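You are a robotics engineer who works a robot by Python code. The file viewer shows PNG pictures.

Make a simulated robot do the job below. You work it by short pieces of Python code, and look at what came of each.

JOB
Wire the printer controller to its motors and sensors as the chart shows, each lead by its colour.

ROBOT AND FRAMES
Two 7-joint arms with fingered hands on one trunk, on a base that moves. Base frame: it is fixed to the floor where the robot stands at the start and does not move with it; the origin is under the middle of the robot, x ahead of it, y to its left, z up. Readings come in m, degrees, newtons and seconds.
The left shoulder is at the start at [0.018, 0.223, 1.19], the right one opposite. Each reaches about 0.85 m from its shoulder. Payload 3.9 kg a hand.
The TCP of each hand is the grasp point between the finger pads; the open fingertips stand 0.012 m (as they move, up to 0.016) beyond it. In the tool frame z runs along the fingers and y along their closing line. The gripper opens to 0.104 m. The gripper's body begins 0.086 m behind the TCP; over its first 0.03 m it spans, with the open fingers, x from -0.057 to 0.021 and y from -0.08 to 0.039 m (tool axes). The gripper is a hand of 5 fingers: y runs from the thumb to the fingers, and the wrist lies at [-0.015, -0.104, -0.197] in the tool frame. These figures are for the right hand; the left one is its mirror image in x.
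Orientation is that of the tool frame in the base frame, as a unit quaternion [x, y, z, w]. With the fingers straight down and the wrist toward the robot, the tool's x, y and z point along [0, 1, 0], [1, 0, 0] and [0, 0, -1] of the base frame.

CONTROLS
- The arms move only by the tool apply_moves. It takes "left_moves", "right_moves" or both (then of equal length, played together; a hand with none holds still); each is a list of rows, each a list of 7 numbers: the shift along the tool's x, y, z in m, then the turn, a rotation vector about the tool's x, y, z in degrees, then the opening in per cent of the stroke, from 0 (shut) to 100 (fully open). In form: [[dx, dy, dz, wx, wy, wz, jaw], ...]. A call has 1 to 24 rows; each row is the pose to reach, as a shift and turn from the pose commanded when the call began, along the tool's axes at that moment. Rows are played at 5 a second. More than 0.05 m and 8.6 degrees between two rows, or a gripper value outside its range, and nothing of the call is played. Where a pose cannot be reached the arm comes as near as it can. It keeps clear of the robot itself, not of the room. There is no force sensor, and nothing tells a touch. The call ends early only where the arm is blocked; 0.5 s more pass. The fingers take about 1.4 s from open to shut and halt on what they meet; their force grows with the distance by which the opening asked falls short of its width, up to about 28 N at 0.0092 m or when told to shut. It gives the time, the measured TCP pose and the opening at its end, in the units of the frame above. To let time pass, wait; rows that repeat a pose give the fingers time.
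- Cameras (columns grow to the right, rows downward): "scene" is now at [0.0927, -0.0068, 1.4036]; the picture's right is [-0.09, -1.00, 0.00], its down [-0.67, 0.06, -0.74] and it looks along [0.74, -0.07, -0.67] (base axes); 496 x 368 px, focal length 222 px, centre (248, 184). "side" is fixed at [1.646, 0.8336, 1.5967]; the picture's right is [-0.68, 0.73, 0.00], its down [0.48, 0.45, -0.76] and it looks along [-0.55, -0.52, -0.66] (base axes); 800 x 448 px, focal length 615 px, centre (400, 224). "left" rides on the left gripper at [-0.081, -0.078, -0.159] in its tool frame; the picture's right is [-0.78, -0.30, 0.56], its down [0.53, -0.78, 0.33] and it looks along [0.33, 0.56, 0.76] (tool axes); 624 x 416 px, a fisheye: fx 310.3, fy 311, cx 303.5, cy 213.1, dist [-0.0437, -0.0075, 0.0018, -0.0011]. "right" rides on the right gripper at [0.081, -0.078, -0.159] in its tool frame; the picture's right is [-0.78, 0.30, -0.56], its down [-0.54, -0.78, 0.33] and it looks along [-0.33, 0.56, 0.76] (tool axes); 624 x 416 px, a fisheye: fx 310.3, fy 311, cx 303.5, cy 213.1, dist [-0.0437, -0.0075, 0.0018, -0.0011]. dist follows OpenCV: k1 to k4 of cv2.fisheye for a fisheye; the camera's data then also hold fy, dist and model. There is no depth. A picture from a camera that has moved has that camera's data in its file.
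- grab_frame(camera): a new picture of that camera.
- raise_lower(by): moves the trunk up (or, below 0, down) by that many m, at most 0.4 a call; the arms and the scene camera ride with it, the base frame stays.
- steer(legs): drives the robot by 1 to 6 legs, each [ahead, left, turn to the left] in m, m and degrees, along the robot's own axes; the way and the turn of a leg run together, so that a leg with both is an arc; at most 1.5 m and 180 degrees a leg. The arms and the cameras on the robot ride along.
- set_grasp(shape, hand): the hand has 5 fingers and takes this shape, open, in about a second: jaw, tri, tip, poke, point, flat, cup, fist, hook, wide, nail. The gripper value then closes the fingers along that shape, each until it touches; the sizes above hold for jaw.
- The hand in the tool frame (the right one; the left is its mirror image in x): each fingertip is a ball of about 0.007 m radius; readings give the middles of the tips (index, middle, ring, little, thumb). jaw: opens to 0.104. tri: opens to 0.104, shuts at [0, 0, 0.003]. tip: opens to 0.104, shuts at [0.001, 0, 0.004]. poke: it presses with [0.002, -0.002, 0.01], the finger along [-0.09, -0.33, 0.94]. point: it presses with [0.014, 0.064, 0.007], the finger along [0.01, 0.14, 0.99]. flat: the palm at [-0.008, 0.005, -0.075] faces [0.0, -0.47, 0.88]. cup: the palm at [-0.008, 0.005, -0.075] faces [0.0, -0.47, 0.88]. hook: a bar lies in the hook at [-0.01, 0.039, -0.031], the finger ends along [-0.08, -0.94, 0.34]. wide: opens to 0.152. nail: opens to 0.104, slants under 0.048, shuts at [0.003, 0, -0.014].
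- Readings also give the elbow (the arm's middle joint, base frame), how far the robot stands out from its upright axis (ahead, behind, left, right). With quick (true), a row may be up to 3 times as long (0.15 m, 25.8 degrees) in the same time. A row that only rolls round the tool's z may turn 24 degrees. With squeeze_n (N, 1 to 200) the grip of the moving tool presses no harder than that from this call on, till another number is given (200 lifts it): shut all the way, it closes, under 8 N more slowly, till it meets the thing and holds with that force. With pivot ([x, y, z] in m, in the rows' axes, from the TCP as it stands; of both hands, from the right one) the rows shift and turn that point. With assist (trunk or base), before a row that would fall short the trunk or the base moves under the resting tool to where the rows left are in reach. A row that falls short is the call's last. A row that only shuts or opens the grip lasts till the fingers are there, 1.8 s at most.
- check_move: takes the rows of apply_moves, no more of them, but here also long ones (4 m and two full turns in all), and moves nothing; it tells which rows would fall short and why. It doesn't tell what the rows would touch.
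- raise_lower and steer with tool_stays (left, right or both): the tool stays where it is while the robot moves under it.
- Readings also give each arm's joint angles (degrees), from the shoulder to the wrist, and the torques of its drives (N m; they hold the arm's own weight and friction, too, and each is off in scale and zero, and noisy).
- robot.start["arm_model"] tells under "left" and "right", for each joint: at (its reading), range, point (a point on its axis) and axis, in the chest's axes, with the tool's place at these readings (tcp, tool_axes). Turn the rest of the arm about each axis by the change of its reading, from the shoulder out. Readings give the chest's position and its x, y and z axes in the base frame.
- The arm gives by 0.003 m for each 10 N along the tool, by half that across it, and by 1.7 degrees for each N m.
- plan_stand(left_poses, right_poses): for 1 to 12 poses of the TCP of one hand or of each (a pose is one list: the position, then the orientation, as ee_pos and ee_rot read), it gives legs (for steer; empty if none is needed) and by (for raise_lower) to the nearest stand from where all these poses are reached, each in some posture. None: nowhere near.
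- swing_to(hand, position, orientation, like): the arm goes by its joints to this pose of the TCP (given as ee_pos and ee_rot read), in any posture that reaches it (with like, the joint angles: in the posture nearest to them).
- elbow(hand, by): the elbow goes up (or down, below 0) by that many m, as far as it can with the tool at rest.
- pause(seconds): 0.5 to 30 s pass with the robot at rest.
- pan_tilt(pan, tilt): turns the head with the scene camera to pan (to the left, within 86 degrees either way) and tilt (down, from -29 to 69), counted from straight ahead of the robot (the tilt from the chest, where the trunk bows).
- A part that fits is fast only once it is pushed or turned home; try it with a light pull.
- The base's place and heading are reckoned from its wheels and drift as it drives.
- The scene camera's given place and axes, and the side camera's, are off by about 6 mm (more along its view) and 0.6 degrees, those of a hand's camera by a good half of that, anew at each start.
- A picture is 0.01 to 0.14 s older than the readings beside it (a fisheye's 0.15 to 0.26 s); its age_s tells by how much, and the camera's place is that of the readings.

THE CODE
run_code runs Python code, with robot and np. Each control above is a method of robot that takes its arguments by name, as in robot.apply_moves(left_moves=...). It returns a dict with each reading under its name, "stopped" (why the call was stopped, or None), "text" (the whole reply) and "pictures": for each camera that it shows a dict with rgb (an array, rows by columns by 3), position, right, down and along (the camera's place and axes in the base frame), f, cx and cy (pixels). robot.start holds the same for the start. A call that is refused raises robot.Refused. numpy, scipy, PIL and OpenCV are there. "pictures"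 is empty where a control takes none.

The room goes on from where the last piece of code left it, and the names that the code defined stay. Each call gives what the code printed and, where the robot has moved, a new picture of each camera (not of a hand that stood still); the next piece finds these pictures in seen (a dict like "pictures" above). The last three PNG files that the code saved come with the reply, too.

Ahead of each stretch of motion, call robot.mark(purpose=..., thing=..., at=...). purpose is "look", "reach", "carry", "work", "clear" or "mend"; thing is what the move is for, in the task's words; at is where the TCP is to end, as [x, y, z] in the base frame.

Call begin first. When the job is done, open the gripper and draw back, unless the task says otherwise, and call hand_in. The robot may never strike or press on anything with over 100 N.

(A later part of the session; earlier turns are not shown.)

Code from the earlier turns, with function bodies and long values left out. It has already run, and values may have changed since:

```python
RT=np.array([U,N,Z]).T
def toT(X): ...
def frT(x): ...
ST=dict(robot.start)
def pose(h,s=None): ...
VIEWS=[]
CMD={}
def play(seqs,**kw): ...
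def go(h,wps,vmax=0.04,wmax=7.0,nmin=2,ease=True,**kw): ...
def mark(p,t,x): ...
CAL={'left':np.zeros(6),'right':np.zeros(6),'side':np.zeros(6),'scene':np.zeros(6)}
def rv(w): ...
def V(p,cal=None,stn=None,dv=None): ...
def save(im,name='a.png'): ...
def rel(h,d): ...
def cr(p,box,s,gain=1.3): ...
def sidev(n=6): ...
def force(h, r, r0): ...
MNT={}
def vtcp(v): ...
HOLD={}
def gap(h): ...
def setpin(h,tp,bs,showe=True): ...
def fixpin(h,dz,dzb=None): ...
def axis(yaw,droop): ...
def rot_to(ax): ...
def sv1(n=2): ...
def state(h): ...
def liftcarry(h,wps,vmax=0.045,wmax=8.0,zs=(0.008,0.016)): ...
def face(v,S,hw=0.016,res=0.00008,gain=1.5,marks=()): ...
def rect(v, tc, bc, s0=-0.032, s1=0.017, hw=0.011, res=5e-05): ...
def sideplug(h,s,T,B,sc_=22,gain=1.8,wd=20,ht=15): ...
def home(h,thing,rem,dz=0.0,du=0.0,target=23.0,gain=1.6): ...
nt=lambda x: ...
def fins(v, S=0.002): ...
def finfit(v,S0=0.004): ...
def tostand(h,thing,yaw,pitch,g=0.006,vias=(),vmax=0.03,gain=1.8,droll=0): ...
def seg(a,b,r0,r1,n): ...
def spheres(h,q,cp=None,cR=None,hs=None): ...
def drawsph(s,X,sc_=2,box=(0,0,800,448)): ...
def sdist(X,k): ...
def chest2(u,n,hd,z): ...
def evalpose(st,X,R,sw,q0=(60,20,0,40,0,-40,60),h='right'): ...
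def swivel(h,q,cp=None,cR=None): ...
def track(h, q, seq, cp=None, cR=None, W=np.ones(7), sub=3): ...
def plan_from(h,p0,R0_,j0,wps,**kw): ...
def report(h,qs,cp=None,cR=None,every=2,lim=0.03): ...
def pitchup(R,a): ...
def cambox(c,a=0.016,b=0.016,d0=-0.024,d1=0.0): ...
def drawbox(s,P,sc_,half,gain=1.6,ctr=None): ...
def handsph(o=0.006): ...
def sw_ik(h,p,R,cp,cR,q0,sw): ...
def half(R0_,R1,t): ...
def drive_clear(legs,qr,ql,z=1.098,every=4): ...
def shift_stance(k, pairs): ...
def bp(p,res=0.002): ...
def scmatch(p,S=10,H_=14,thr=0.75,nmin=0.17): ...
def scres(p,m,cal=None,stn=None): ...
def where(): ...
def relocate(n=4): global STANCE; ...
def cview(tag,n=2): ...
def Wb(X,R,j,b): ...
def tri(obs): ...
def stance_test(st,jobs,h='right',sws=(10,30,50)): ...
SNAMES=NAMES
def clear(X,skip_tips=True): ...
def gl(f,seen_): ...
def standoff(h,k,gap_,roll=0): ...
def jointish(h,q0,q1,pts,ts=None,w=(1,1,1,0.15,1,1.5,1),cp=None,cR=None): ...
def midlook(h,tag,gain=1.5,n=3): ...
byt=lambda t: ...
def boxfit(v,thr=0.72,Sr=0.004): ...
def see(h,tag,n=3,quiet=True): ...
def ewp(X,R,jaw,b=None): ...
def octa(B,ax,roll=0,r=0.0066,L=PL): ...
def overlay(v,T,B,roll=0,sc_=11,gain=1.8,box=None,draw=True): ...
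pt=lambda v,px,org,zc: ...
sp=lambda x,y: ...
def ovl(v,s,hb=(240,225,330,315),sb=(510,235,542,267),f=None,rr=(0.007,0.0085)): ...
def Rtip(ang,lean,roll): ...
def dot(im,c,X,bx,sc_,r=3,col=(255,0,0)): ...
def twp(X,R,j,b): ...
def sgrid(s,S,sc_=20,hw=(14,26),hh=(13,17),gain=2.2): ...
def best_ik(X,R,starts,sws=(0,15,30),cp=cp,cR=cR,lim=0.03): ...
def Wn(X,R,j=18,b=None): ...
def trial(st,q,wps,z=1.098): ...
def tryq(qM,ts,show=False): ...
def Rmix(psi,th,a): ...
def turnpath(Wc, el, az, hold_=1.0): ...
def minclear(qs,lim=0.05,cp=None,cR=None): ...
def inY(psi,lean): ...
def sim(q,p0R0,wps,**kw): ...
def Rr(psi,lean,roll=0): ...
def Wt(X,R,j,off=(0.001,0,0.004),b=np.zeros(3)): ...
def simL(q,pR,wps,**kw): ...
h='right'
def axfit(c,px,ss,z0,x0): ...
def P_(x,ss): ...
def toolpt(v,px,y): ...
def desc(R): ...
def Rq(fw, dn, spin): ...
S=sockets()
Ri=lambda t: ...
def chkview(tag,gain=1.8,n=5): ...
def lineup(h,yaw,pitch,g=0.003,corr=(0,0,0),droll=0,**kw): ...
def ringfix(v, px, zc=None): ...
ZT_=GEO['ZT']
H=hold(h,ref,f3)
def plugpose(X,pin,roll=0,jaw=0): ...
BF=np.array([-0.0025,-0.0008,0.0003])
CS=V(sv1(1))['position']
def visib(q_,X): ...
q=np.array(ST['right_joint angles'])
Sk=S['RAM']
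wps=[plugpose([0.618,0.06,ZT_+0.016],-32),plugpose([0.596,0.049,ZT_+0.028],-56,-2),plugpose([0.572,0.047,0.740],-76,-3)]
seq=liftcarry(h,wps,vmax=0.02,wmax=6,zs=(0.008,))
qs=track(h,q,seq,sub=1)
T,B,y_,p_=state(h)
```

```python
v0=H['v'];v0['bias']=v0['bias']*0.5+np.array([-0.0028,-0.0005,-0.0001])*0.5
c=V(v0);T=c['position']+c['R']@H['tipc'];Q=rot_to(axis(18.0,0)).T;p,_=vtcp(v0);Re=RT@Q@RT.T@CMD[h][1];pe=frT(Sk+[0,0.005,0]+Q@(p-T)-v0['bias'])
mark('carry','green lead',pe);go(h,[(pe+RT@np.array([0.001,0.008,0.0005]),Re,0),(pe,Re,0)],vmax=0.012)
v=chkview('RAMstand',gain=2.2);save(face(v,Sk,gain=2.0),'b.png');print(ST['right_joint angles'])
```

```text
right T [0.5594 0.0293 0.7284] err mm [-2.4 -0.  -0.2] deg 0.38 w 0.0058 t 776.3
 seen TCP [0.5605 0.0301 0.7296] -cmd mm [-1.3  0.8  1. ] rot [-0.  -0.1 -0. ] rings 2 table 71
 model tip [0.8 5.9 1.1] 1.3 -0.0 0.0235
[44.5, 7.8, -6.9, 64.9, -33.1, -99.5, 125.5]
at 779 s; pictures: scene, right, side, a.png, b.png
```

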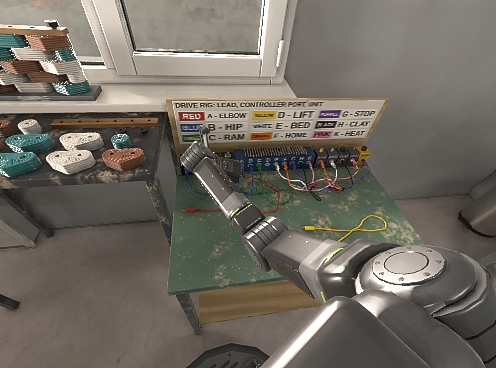

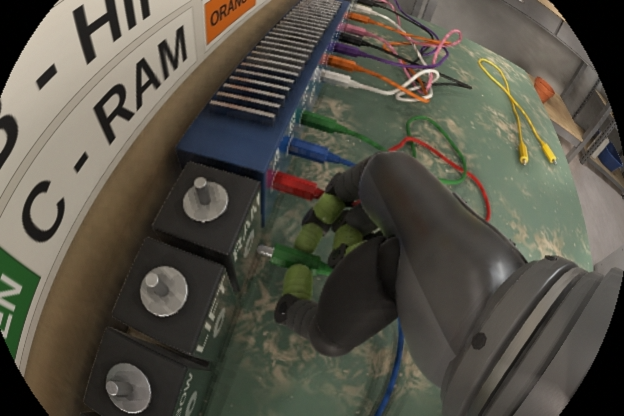

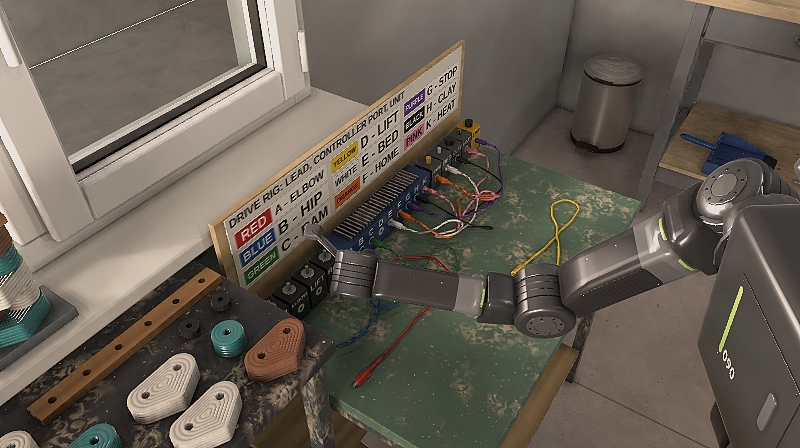

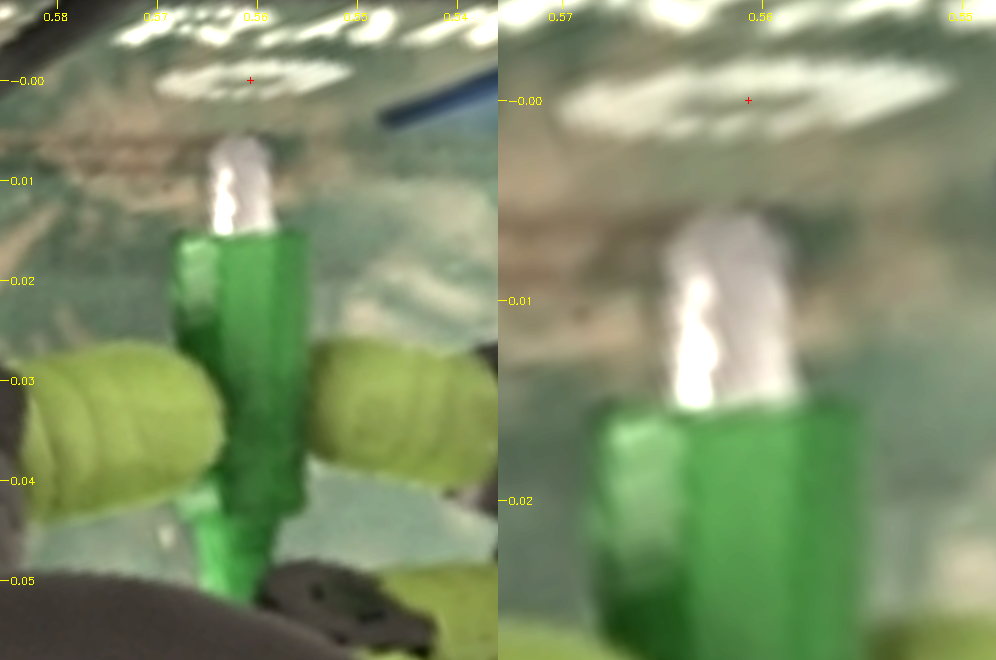

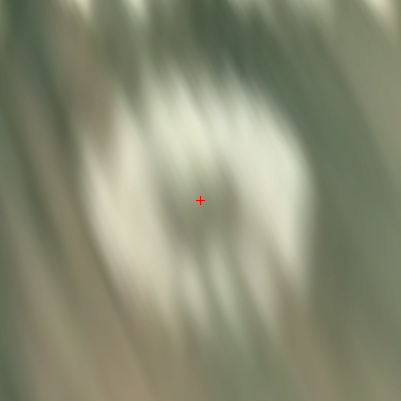

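```python
R=CMD[h][1];H['r0']=dict(ST);mark('work','green lead',rel(h,[-0.0016,-0.0098,-0.0005]))
play({h:[(rel(h,[-0.0017,-0.0015,-0.0006]),R,0),(rel(h,[-0.0016,-0.0045,-0.0005]),R,0),(rel(h,[-0.0016,-0.0075,-0.0005]),R,0),(rel(h,[-0.0016,-0.0098,-0.0005]),R,0)]});H['F']=force(h,ST,H['r0']);print(H['F'],ST['right_fingertips'][0::4])
v=chkview('in',gain=2.2)
```

```text
right T [0.5578 0.0222 0.7288] err mm [-2.5  2.7  0.7] deg 0.38 w 0.0059 t 781.2
[-0.2 -6.1 -0.1] [[0.0041, 0.0095, -0.0129], [0.0008, -0.0139, -0.0158]]
 seen TCP [0.5583 0.0223 0.7288] -cmd mm [-1.9  2.8  0.8] rot [ 0.1 -0.1 -0.1] rings 1 table 80
 model tip [-1.4 -1.9  0.3] 1.3 -0.1 0.0238
at 781 s; pictures: scene, right, side, a.png
```

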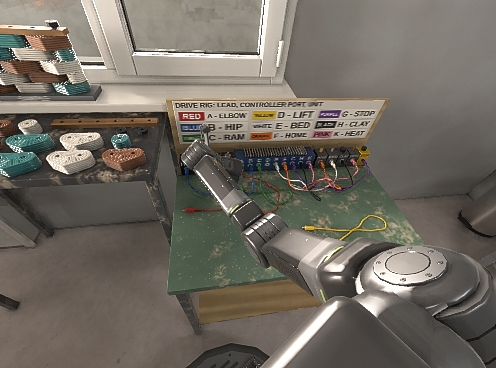

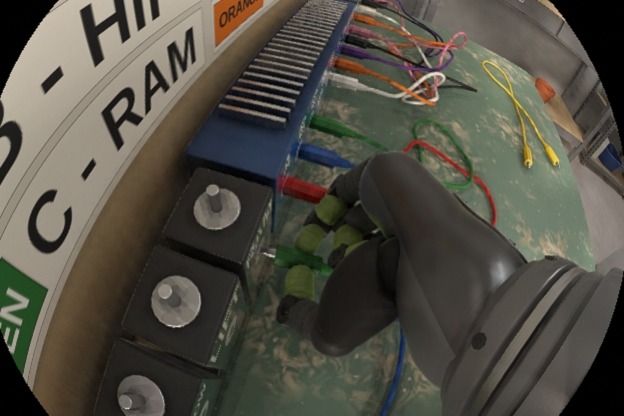

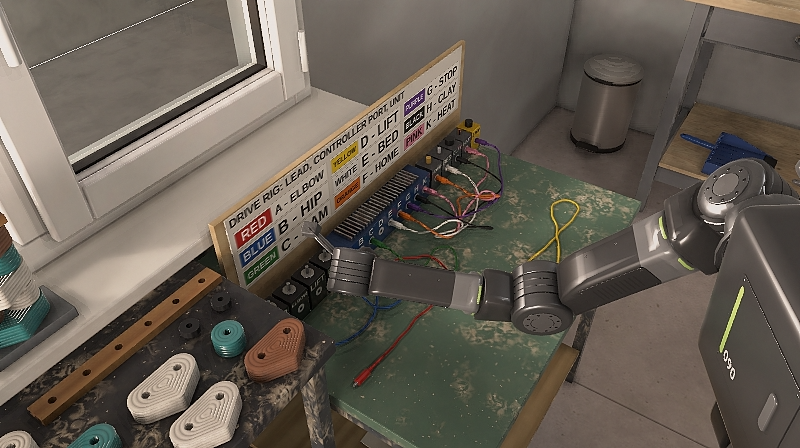

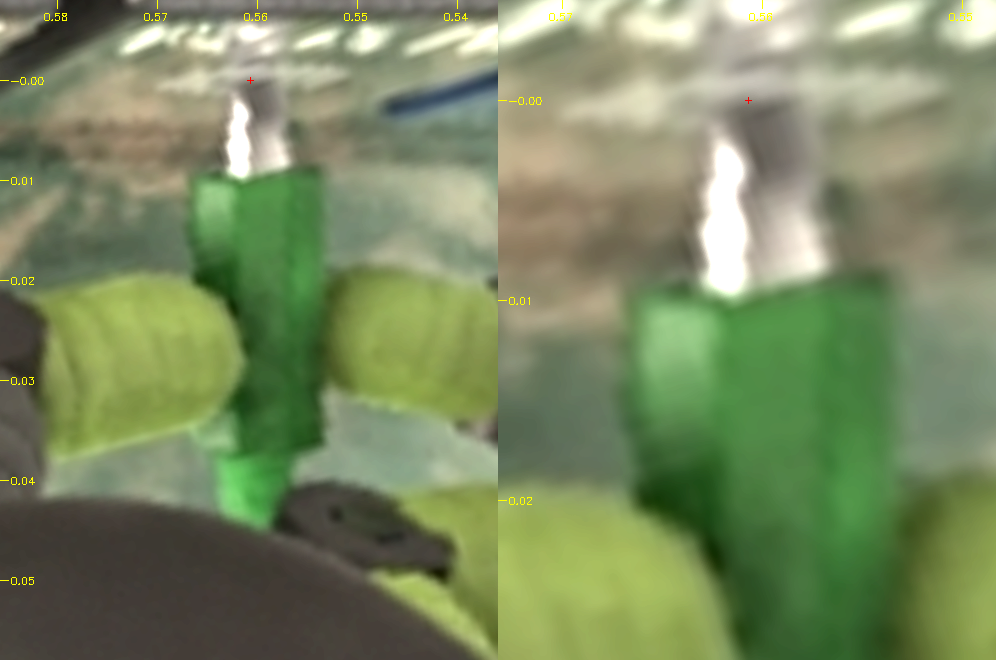

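```python
vi=see(h,'in2',10);vs=[H['ref']]+[x_ for x_ in VIEWS[-8:] if x_['tag'] in('RAMmid','RAMstand')]+[vi];print([x_['tag'] for x_ in vs])
ims=[np.clip(rect(x_,H['tip0'],H['base0'],s0=-0.042,s1=0.014,hw=0.012,res=0.00006)*g_,0,255).astype(np.uint8) for x_,g_ in zip(vs,(1.4,1.5,1.6,1.6))]
for im in ims: im[:,200,0]=255
save(np.hstack(ims),'a.png');s_=sidev(10);save(cr(s_,(300,240,400,340),10,1.6),'b.png')
```

```text
seen TCP [0.5582 0.0223 0.7287] -cmd mm [-2.   2.8  0.6] rot [ 0.1 -0.1 -0.1] rings 1 table 93
['ref', 'RAMmid', 'RAMstand', 'in2']
at 781 s; pictures: a.png, b.png
```

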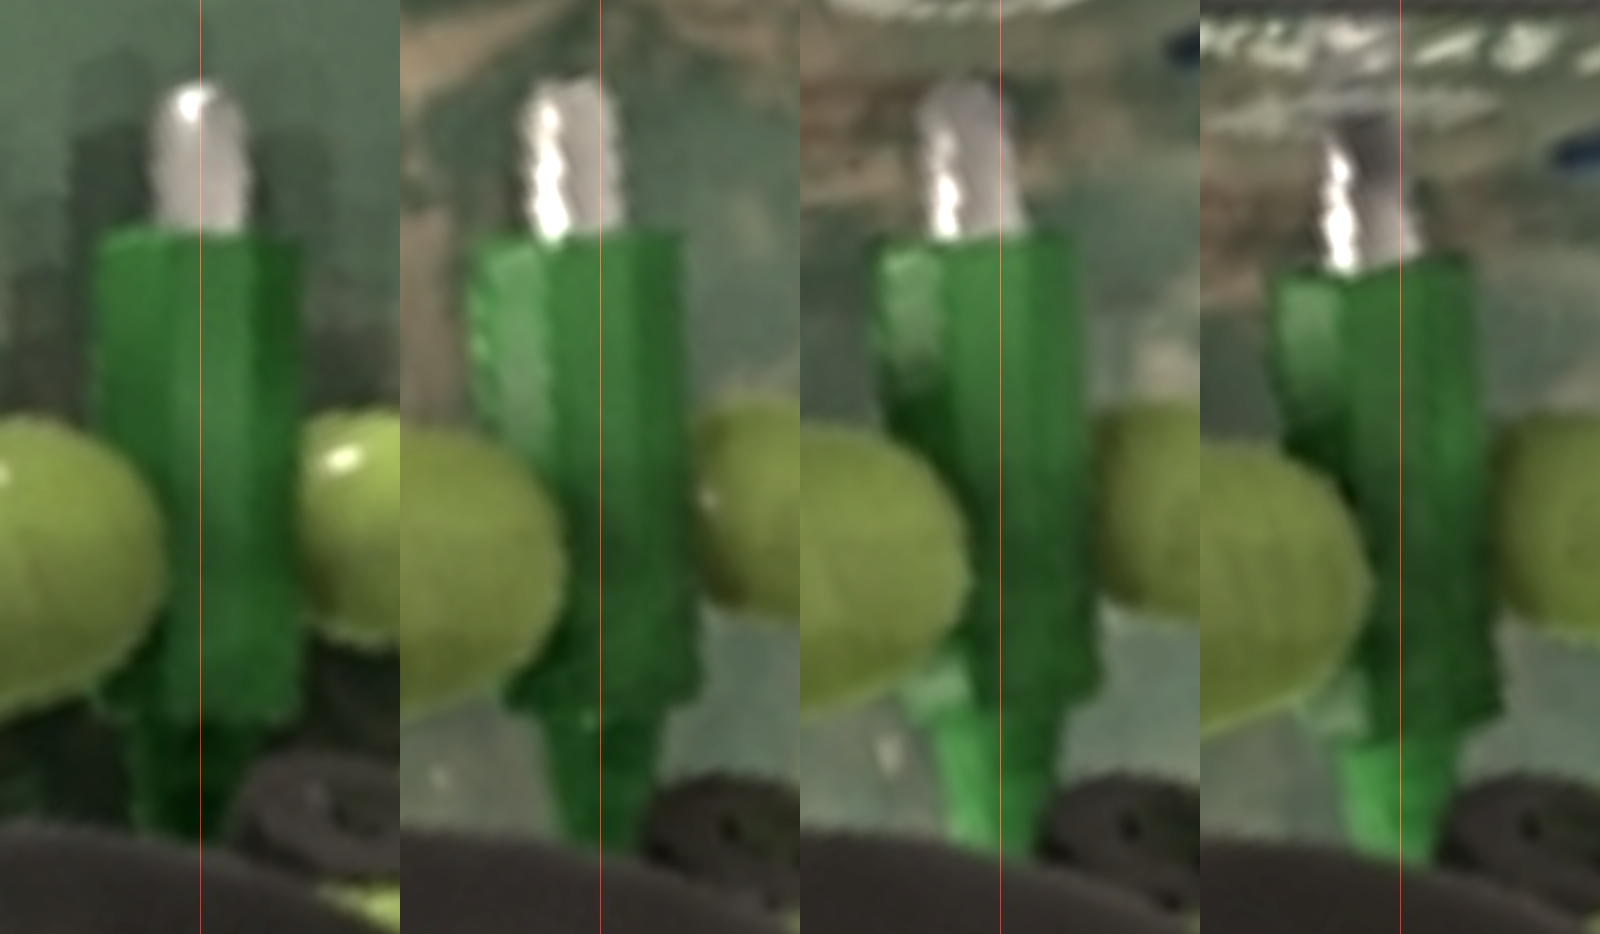

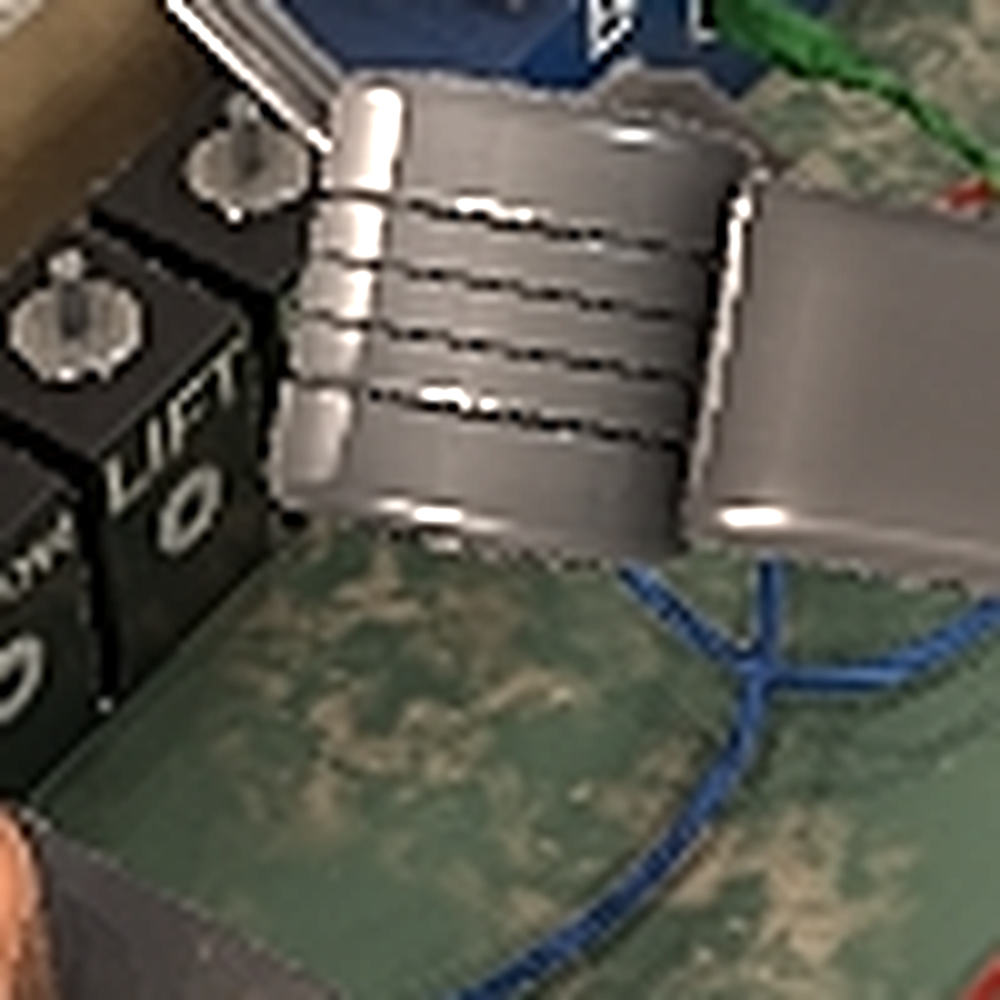

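```python
mark('mend','green lead',rel(h,[0.0015,0,0.0023]))
play({h:[(rel(h,[0,0.0045,0]),R,0),(rel(h,[0.0008,0.007,0.0012]),R,0),(rel(h,[0.0015,0.007,0.0023]),R,0),(rel(h,[0.0015,0.004,0.0023]),R,0),(rel(h,[0.0015,0.0015,0.0023]),R,0),(rel(h,[0.0015,0.0,0.0023]),R,0)]});H['F']=force(h,ST,H['r0']);print(H['F'],ST['right_fingertips'][0::4])
v=chkview('in',gain=1.9)
```

```text
right T [0.5596 0.0214 0.7307] err mm [-2.1  1.9  0.3] deg 0.21 w 0.0055 t 783.1
[-0.4 -6.2 -0. ] [[0.0027, 0.0097, -0.0135], [0.0013, -0.0137, -0.0156]]
 seen TCP [0.5593 0.0214 0.7305] -cmd mm [-2.5  1.9  0.2] rot [ 0.3 -0.  -0.3] rings 0 table 111
 model tip [-0.5 -2.9  2. ] 1.1 -0.3 0.0235
at 783 s; pictures: scene, side, a.png
```

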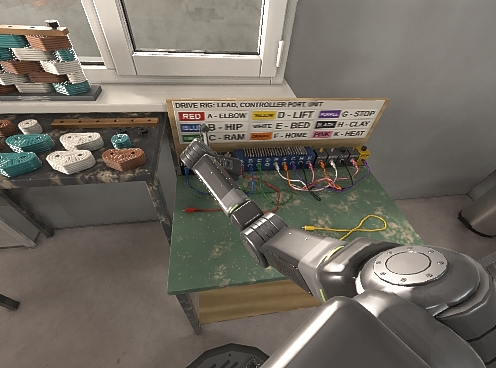

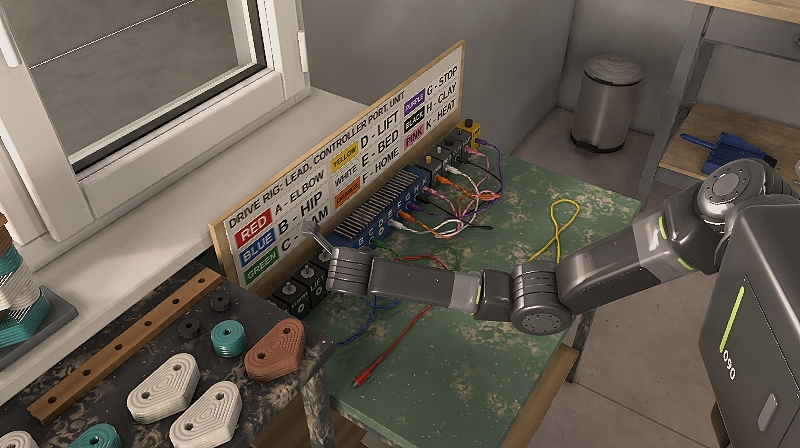

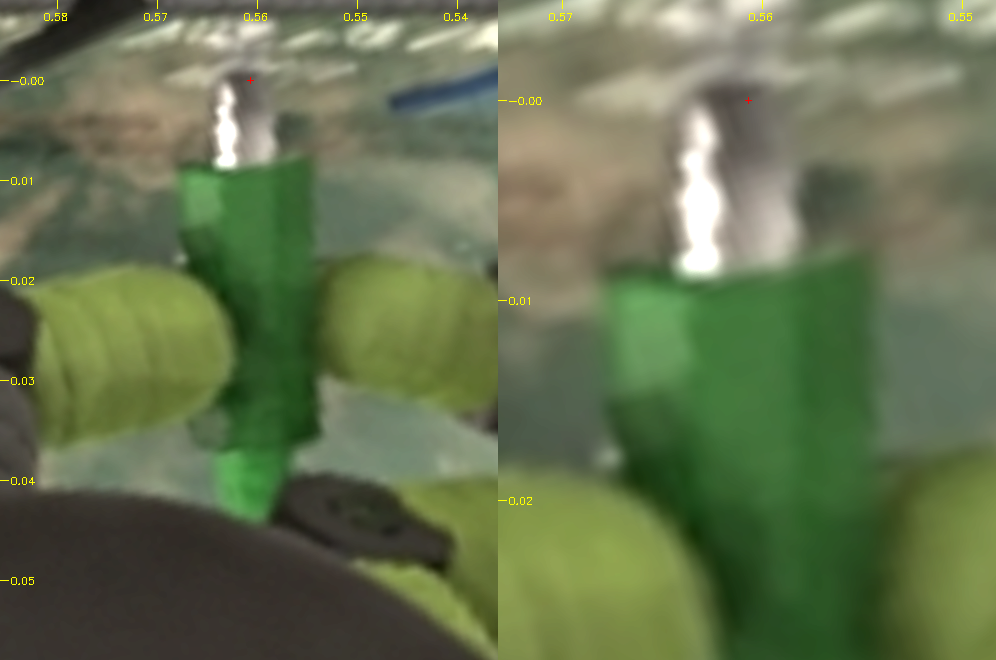

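```python
mark('mend','green lead',rel(h,[-0.0016,0,0]))
play({h:[(rel(h,[0,0.0045,0]),R,0),(rel(h,[-0.001,0.0085,0.0]),R,0),(rel(h,[-0.0016,0.0085,0.0]),R,0),(rel(h,[-0.0016,0.006,0.0]),R,0)]});print(force(h,ST,H['r0']),ST['right_fingertips'][0::4])
v=chkview('RAMback',gain=1.9,n=8)
```

```text
right T [0.5587 0.0252 0.7299] err mm [-1.4 -0.3 -0.5] deg 0.22 w 0.0055 t 784.4
[0.1 1.2 1.1] [[0.0027, 0.0097, -0.0135], [0.0028, -0.0131, -0.0149]]
 seen TCP [0.558  0.0254 0.7309] -cmd mm [-2.1 -0.1  0.5] rot [ 0.1 -0.  -0.2] rings 0 table 112
 model tip [-1.7  1.2  2.4] 1.2 -0.1 0.0228
at 786 s; pictures: scene, right, side, a.png
```

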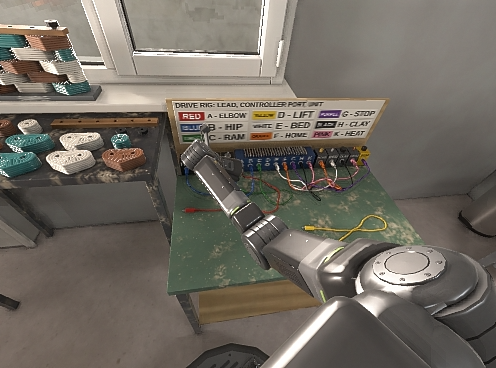

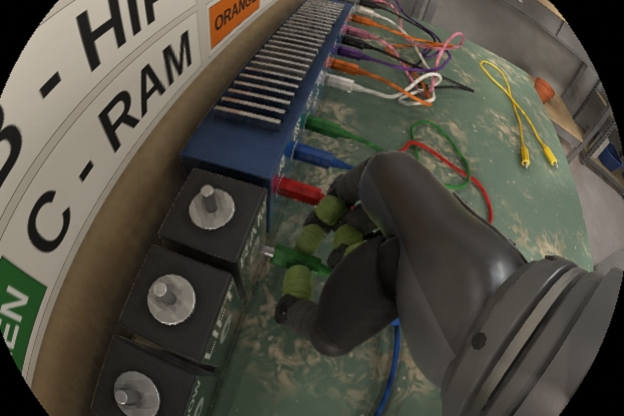

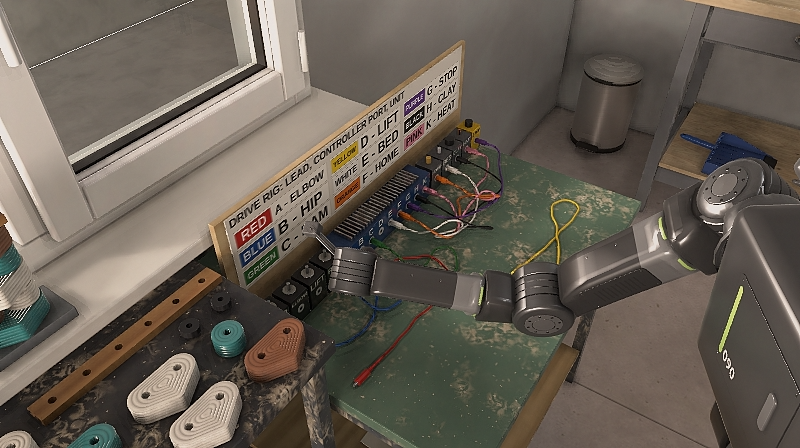

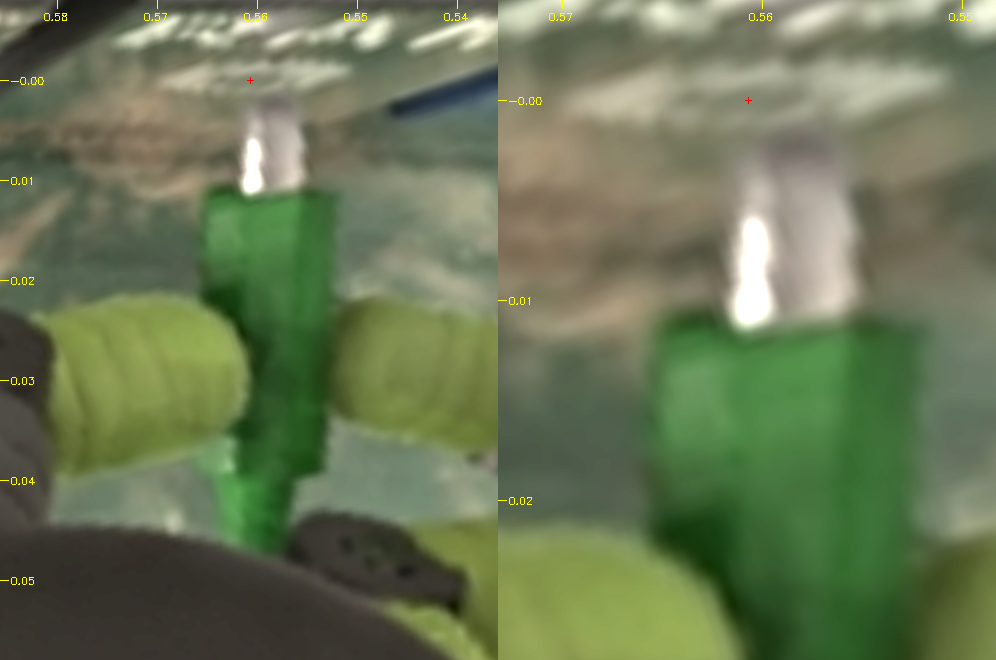

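```python
mark('work','green lead',rel(h,[0.0012,-0.006,0]))
play({h:[(rel(h,[0.0016,-0.0008,0]),R,0),(rel(h,[0.0013,-0.0022,0]),R,0),(rel(h,[0.0012,-0.0034,0]),R,0)]});H['F']=force(h,ST,H['r0']);print(H['F'],ST['right_fingertips'][0::4])
v=chkview('in',gain=1.9,n=8)
```

```text
right T [0.5585 0.0221 0.7318] err mm [-2.9  0.   1.4] deg 0.22 w 0.0055 t 787.1
[ 0.2 -1.3  1.4] [[0.0027, 0.0097, -0.0135], [0.0028, -0.0131, -0.0149]]
 seen TCP [0.5585 0.0225 0.731 ] -cmd mm [-2.9  0.4  0.6] rot [ 0.1 -0.1 -0.2] rings 0 table 116
 model tip [-1.3 -1.7  2.5] 1.2 -0.1 0.0228
at 787 s; pictures: scene, right, side, a.png
```

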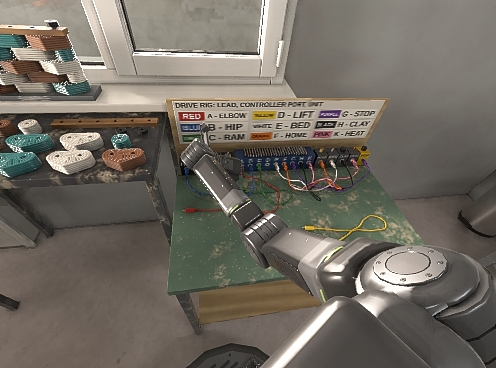

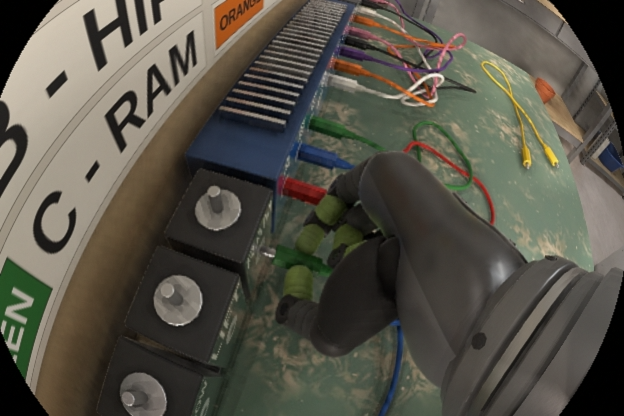

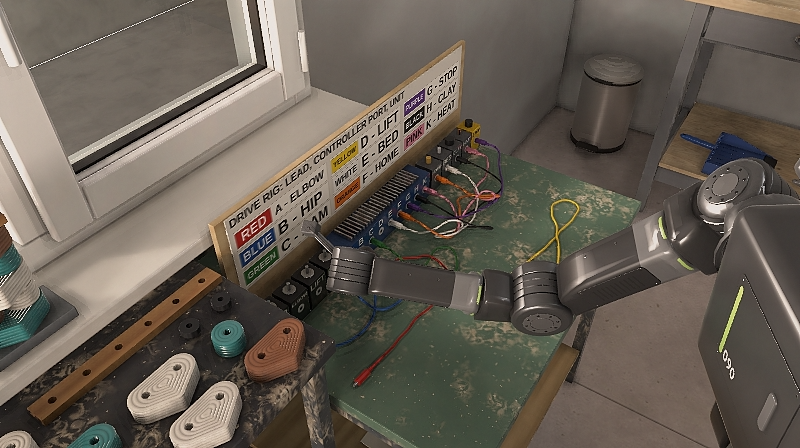

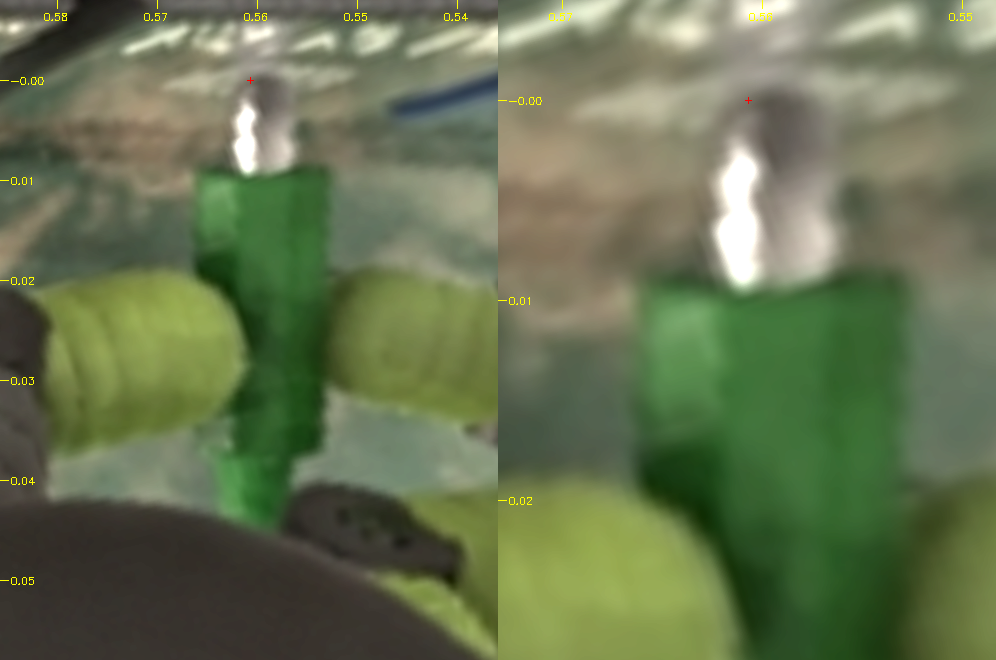

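```python
vs=[H['ref']]+[x_ for x_ in VIEWS[-7:] if x_['tag'] in('RAMstand','in2','RAMback')]+[VIEWS[-3],VIEWS[-1]];print([(x_['tag'],x_['id']) for x_ in vs])
ims=[np.clip(rect(x_,H['tip0'],H['base0'],s0=-0.042,s1=0.014,hw=0.009,res=0.00006)*1.6,0,255).astype(np.uint8) for x_ in vs]
for im in ims: im[::4,150,0]=255
save(np.hstack(ims),'a.png')
print(ST['left_joint angles'],toT(pose('left')[0]),MNT['left'],CAL['left'])
```

```text
[('ref', 288), ('RAMstand', 290), ('in2', 292), ('RAMback', 294), ('in', 293), ('in', 295)]
[8.9, 6.8, 6.1, 143.4, -24.2, -114.1, 61.8] [1.0864 0.5834 0.8336] (array([-0.081, -0.078, -0.159]), array([[-0.7759,  0.5349,  0.3346],
       [-0.296 , -0.7769,  0.5556],
       [ 0.5571,  0.3321,  0.7611]])) [-0.002   0.0022  0.006   0.0001  0.003   0.0056]
at 787 s; pictures: a.png
```

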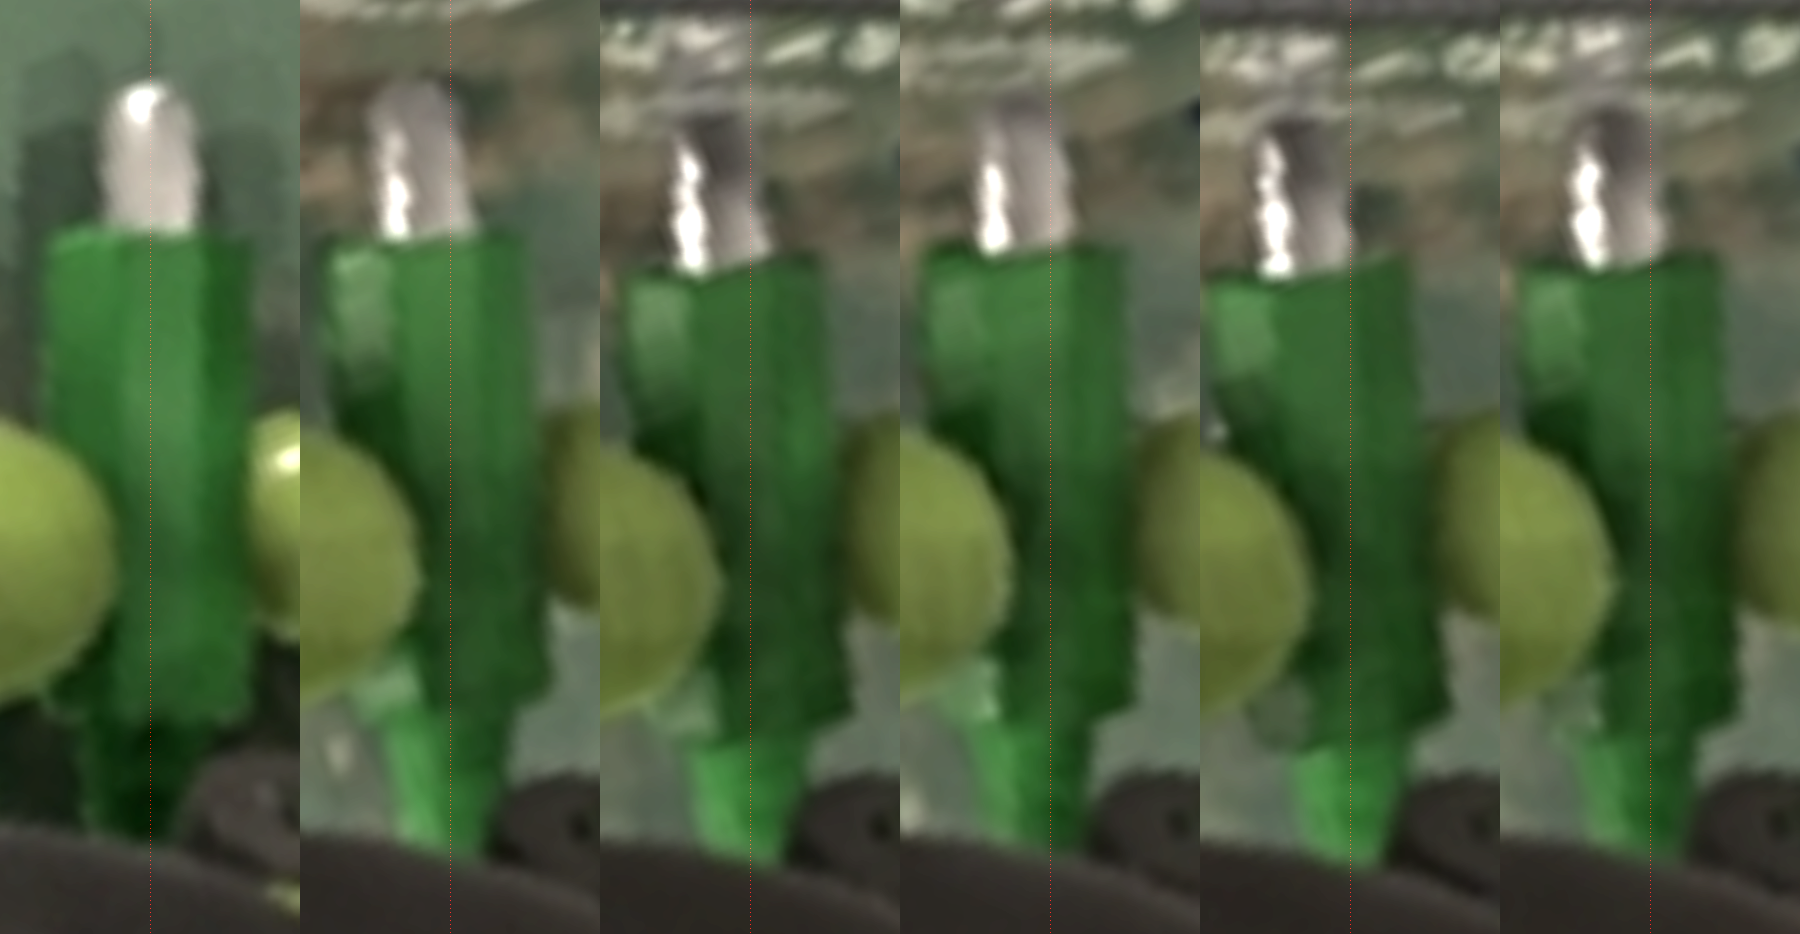

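```python
mark('mend','green lead',rel(h,[-0.0012,-0.002,-0.0042]))
play({h:[(rel(h,[0,0.0045,0]),R,0),(rel(h,[-0.0007,0.0055,-0.003]),R,0),(rel(h,[-0.0012,0.004,-0.0042]),R,0),(rel(h,[-0.0012,0.001,-0.0042]),R,0),(rel(h,[-0.0012,-0.0015,-0.0042]),R,0)]});H['F']=force(h,ST,H['r0']);print(H['F'],ST['right_fingertips'][0::4])
v=chkview('in',gain=1.9,n=8)
```

```text
right T [0.5571 0.0209 0.7269] err mm [-3.1  0.3  0.7] deg 0.28 w 0.0054 t 788.9
[ 0.2 -2.9  0.4] [[0.0027, 0.0097, -0.0135], [0.0028, -0.0131, -0.0149]]
 seen TCP [0.5579 0.0209 0.7257] -cmd mm [-2.3  0.3 -0.4] rot [ 0.2  0.  -0.1] rings 0 table 114
 model tip [-1.9 -3.3 -2.8] 1.2 -0.3 0.0228
at 789 s; pictures: scene, right, side, a.png
```

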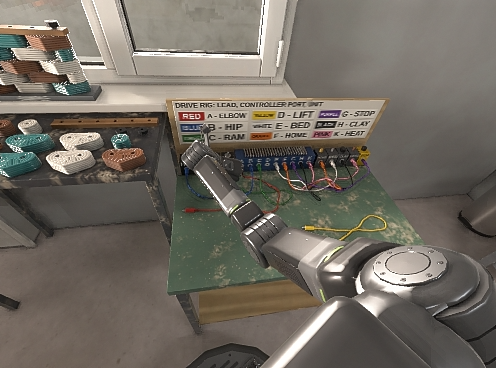

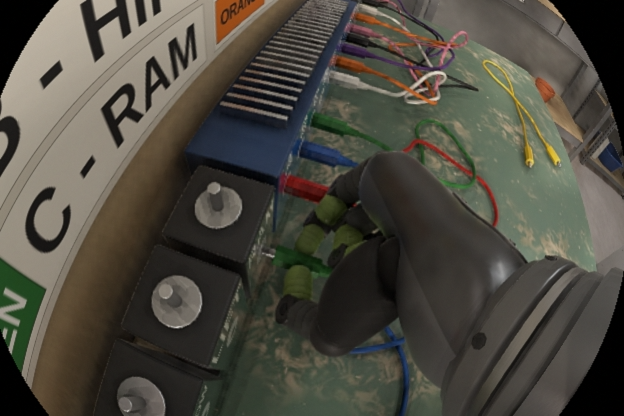

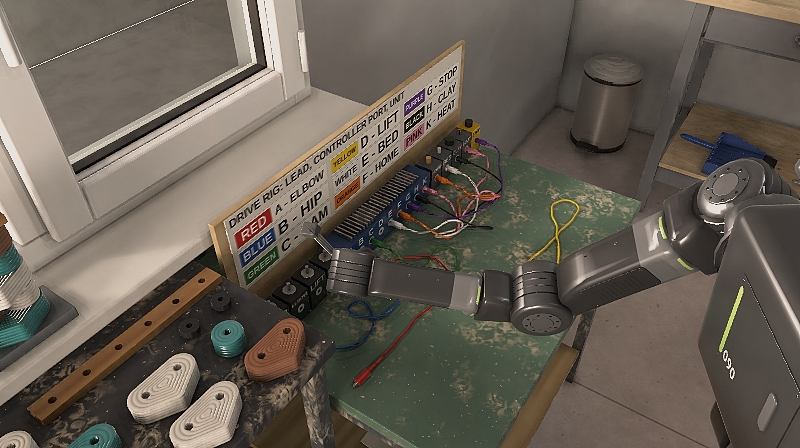

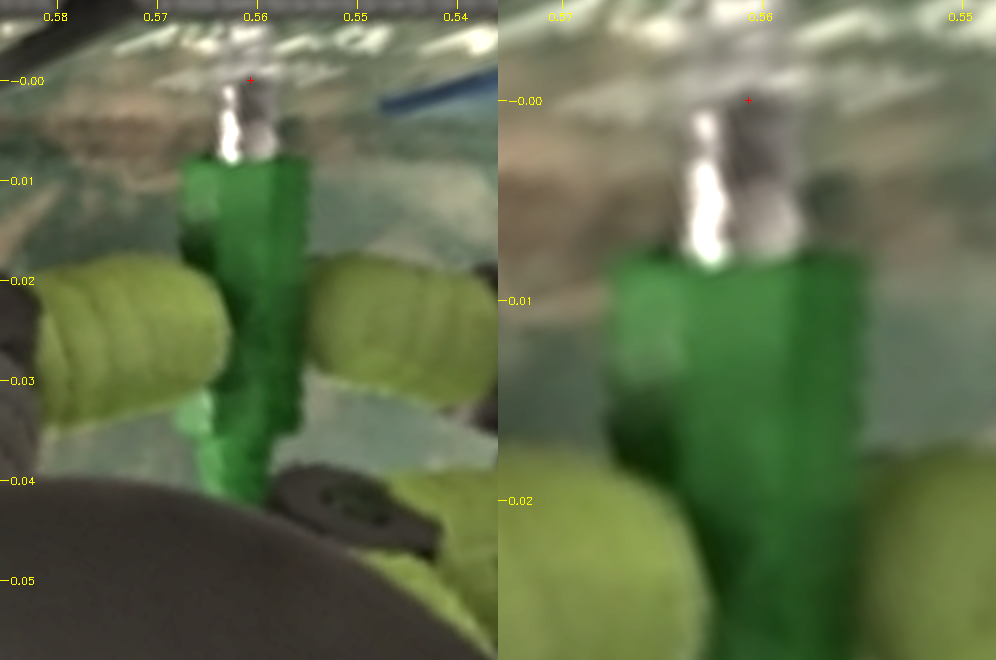

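```python
mark('work','green lead',rel(h,[0,-0.003,0.0008]))
play({h:[(rel(h,[0,-0.0015,0.0002]),R,0),(rel(h,[0.0002,-0.003,0.0008]),R,0)]});H['F']=force(h,ST,H['r0']);print(H['F'],ST['right_fingertips'][0::4])
v=chkview('in',gain=1.9,n=5)
```

```text
right T [0.5572 0.0192 0.7267] err mm [-3.1  1.6 -0.3] deg 0.52 w 0.0051 t 789.6
[ 0.8 -7.1  0.3] [[0.0041, 0.009, -0.0137], [0.0028, -0.0131, -0.0149]]
 seen TCP [0.5573 0.0197 0.7256] -cmd mm [-3.   2.1 -1.3] rot [ 0.3  0.  -0.3] rings 0 table 107
 model tip [-2.4 -4.6 -3. ] 1.1 -0.4 0.0222
at 790 s; pictures: scene, side, a.png
```

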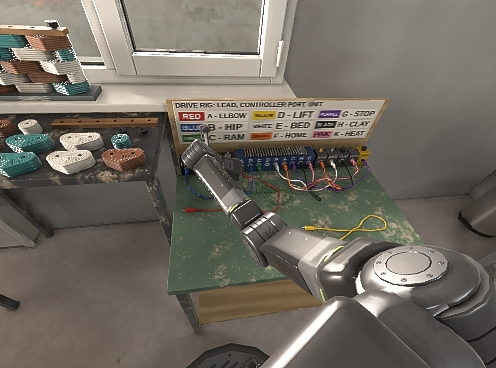

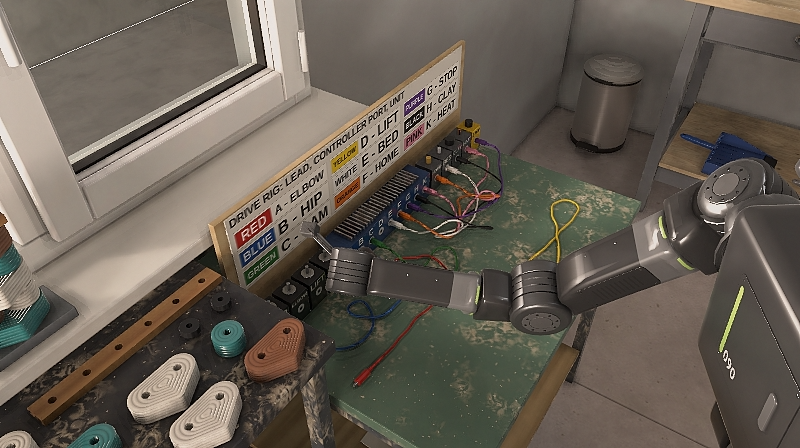

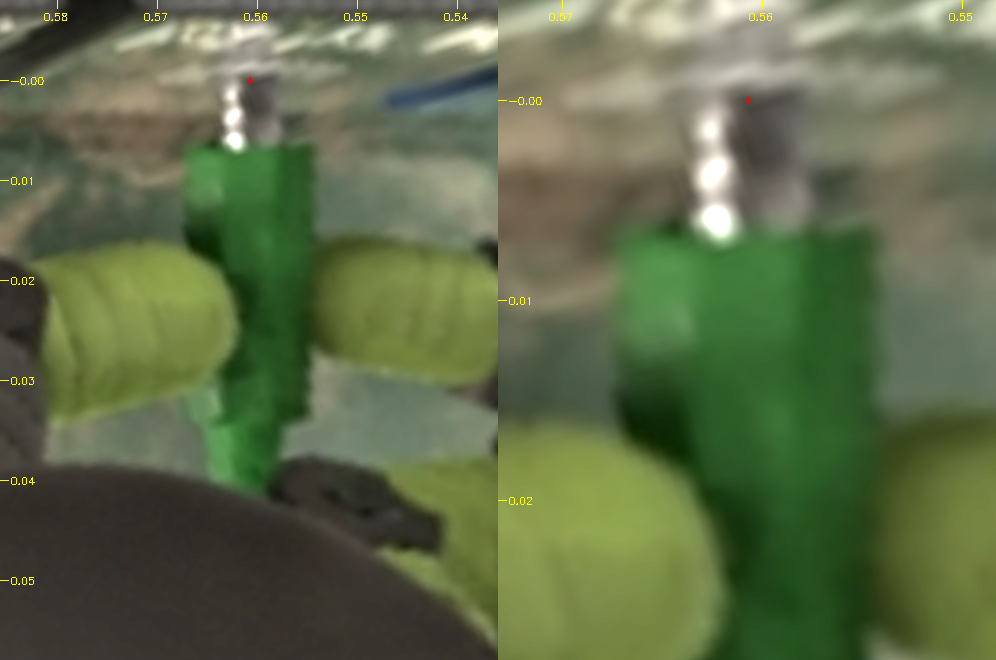

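```python
im=home(h,'green lead',0.007,dz=0.003,du=0.0012,gain=2.2);print(ST['right_fingertips'][0::4]);save(im,'a.png');save(cr(H['v'],(200,150,420,350),4.5,1.9),'b.png')
```

```text
right T [0.5582 0.0115 0.7287] err mm [-3.3  5.7 -1.3] deg 0.67 w 0.0048 t 790.6
 force [  1.5 -16.7   1.1] gap 0.0206
 right T [0.559  0.0085 0.7294] err mm [-2.6  7.3 -0.6] deg 0.73 w 0.0051 t 791.1
 force [  1.4 -23.5   0.2] gap 0.022
 seen TCP [0.5589 0.0098 0.7289] -cmd mm [-2.6  8.6 -1. ] rot [ 0.6  0.1 -0.4] rings 0 table 104
[[0.0035, 0.0085, -0.0128], [-0.0012, -0.0128, -0.016]]
at 791 s; pictures: scene, right, side, a.png, b.png
```

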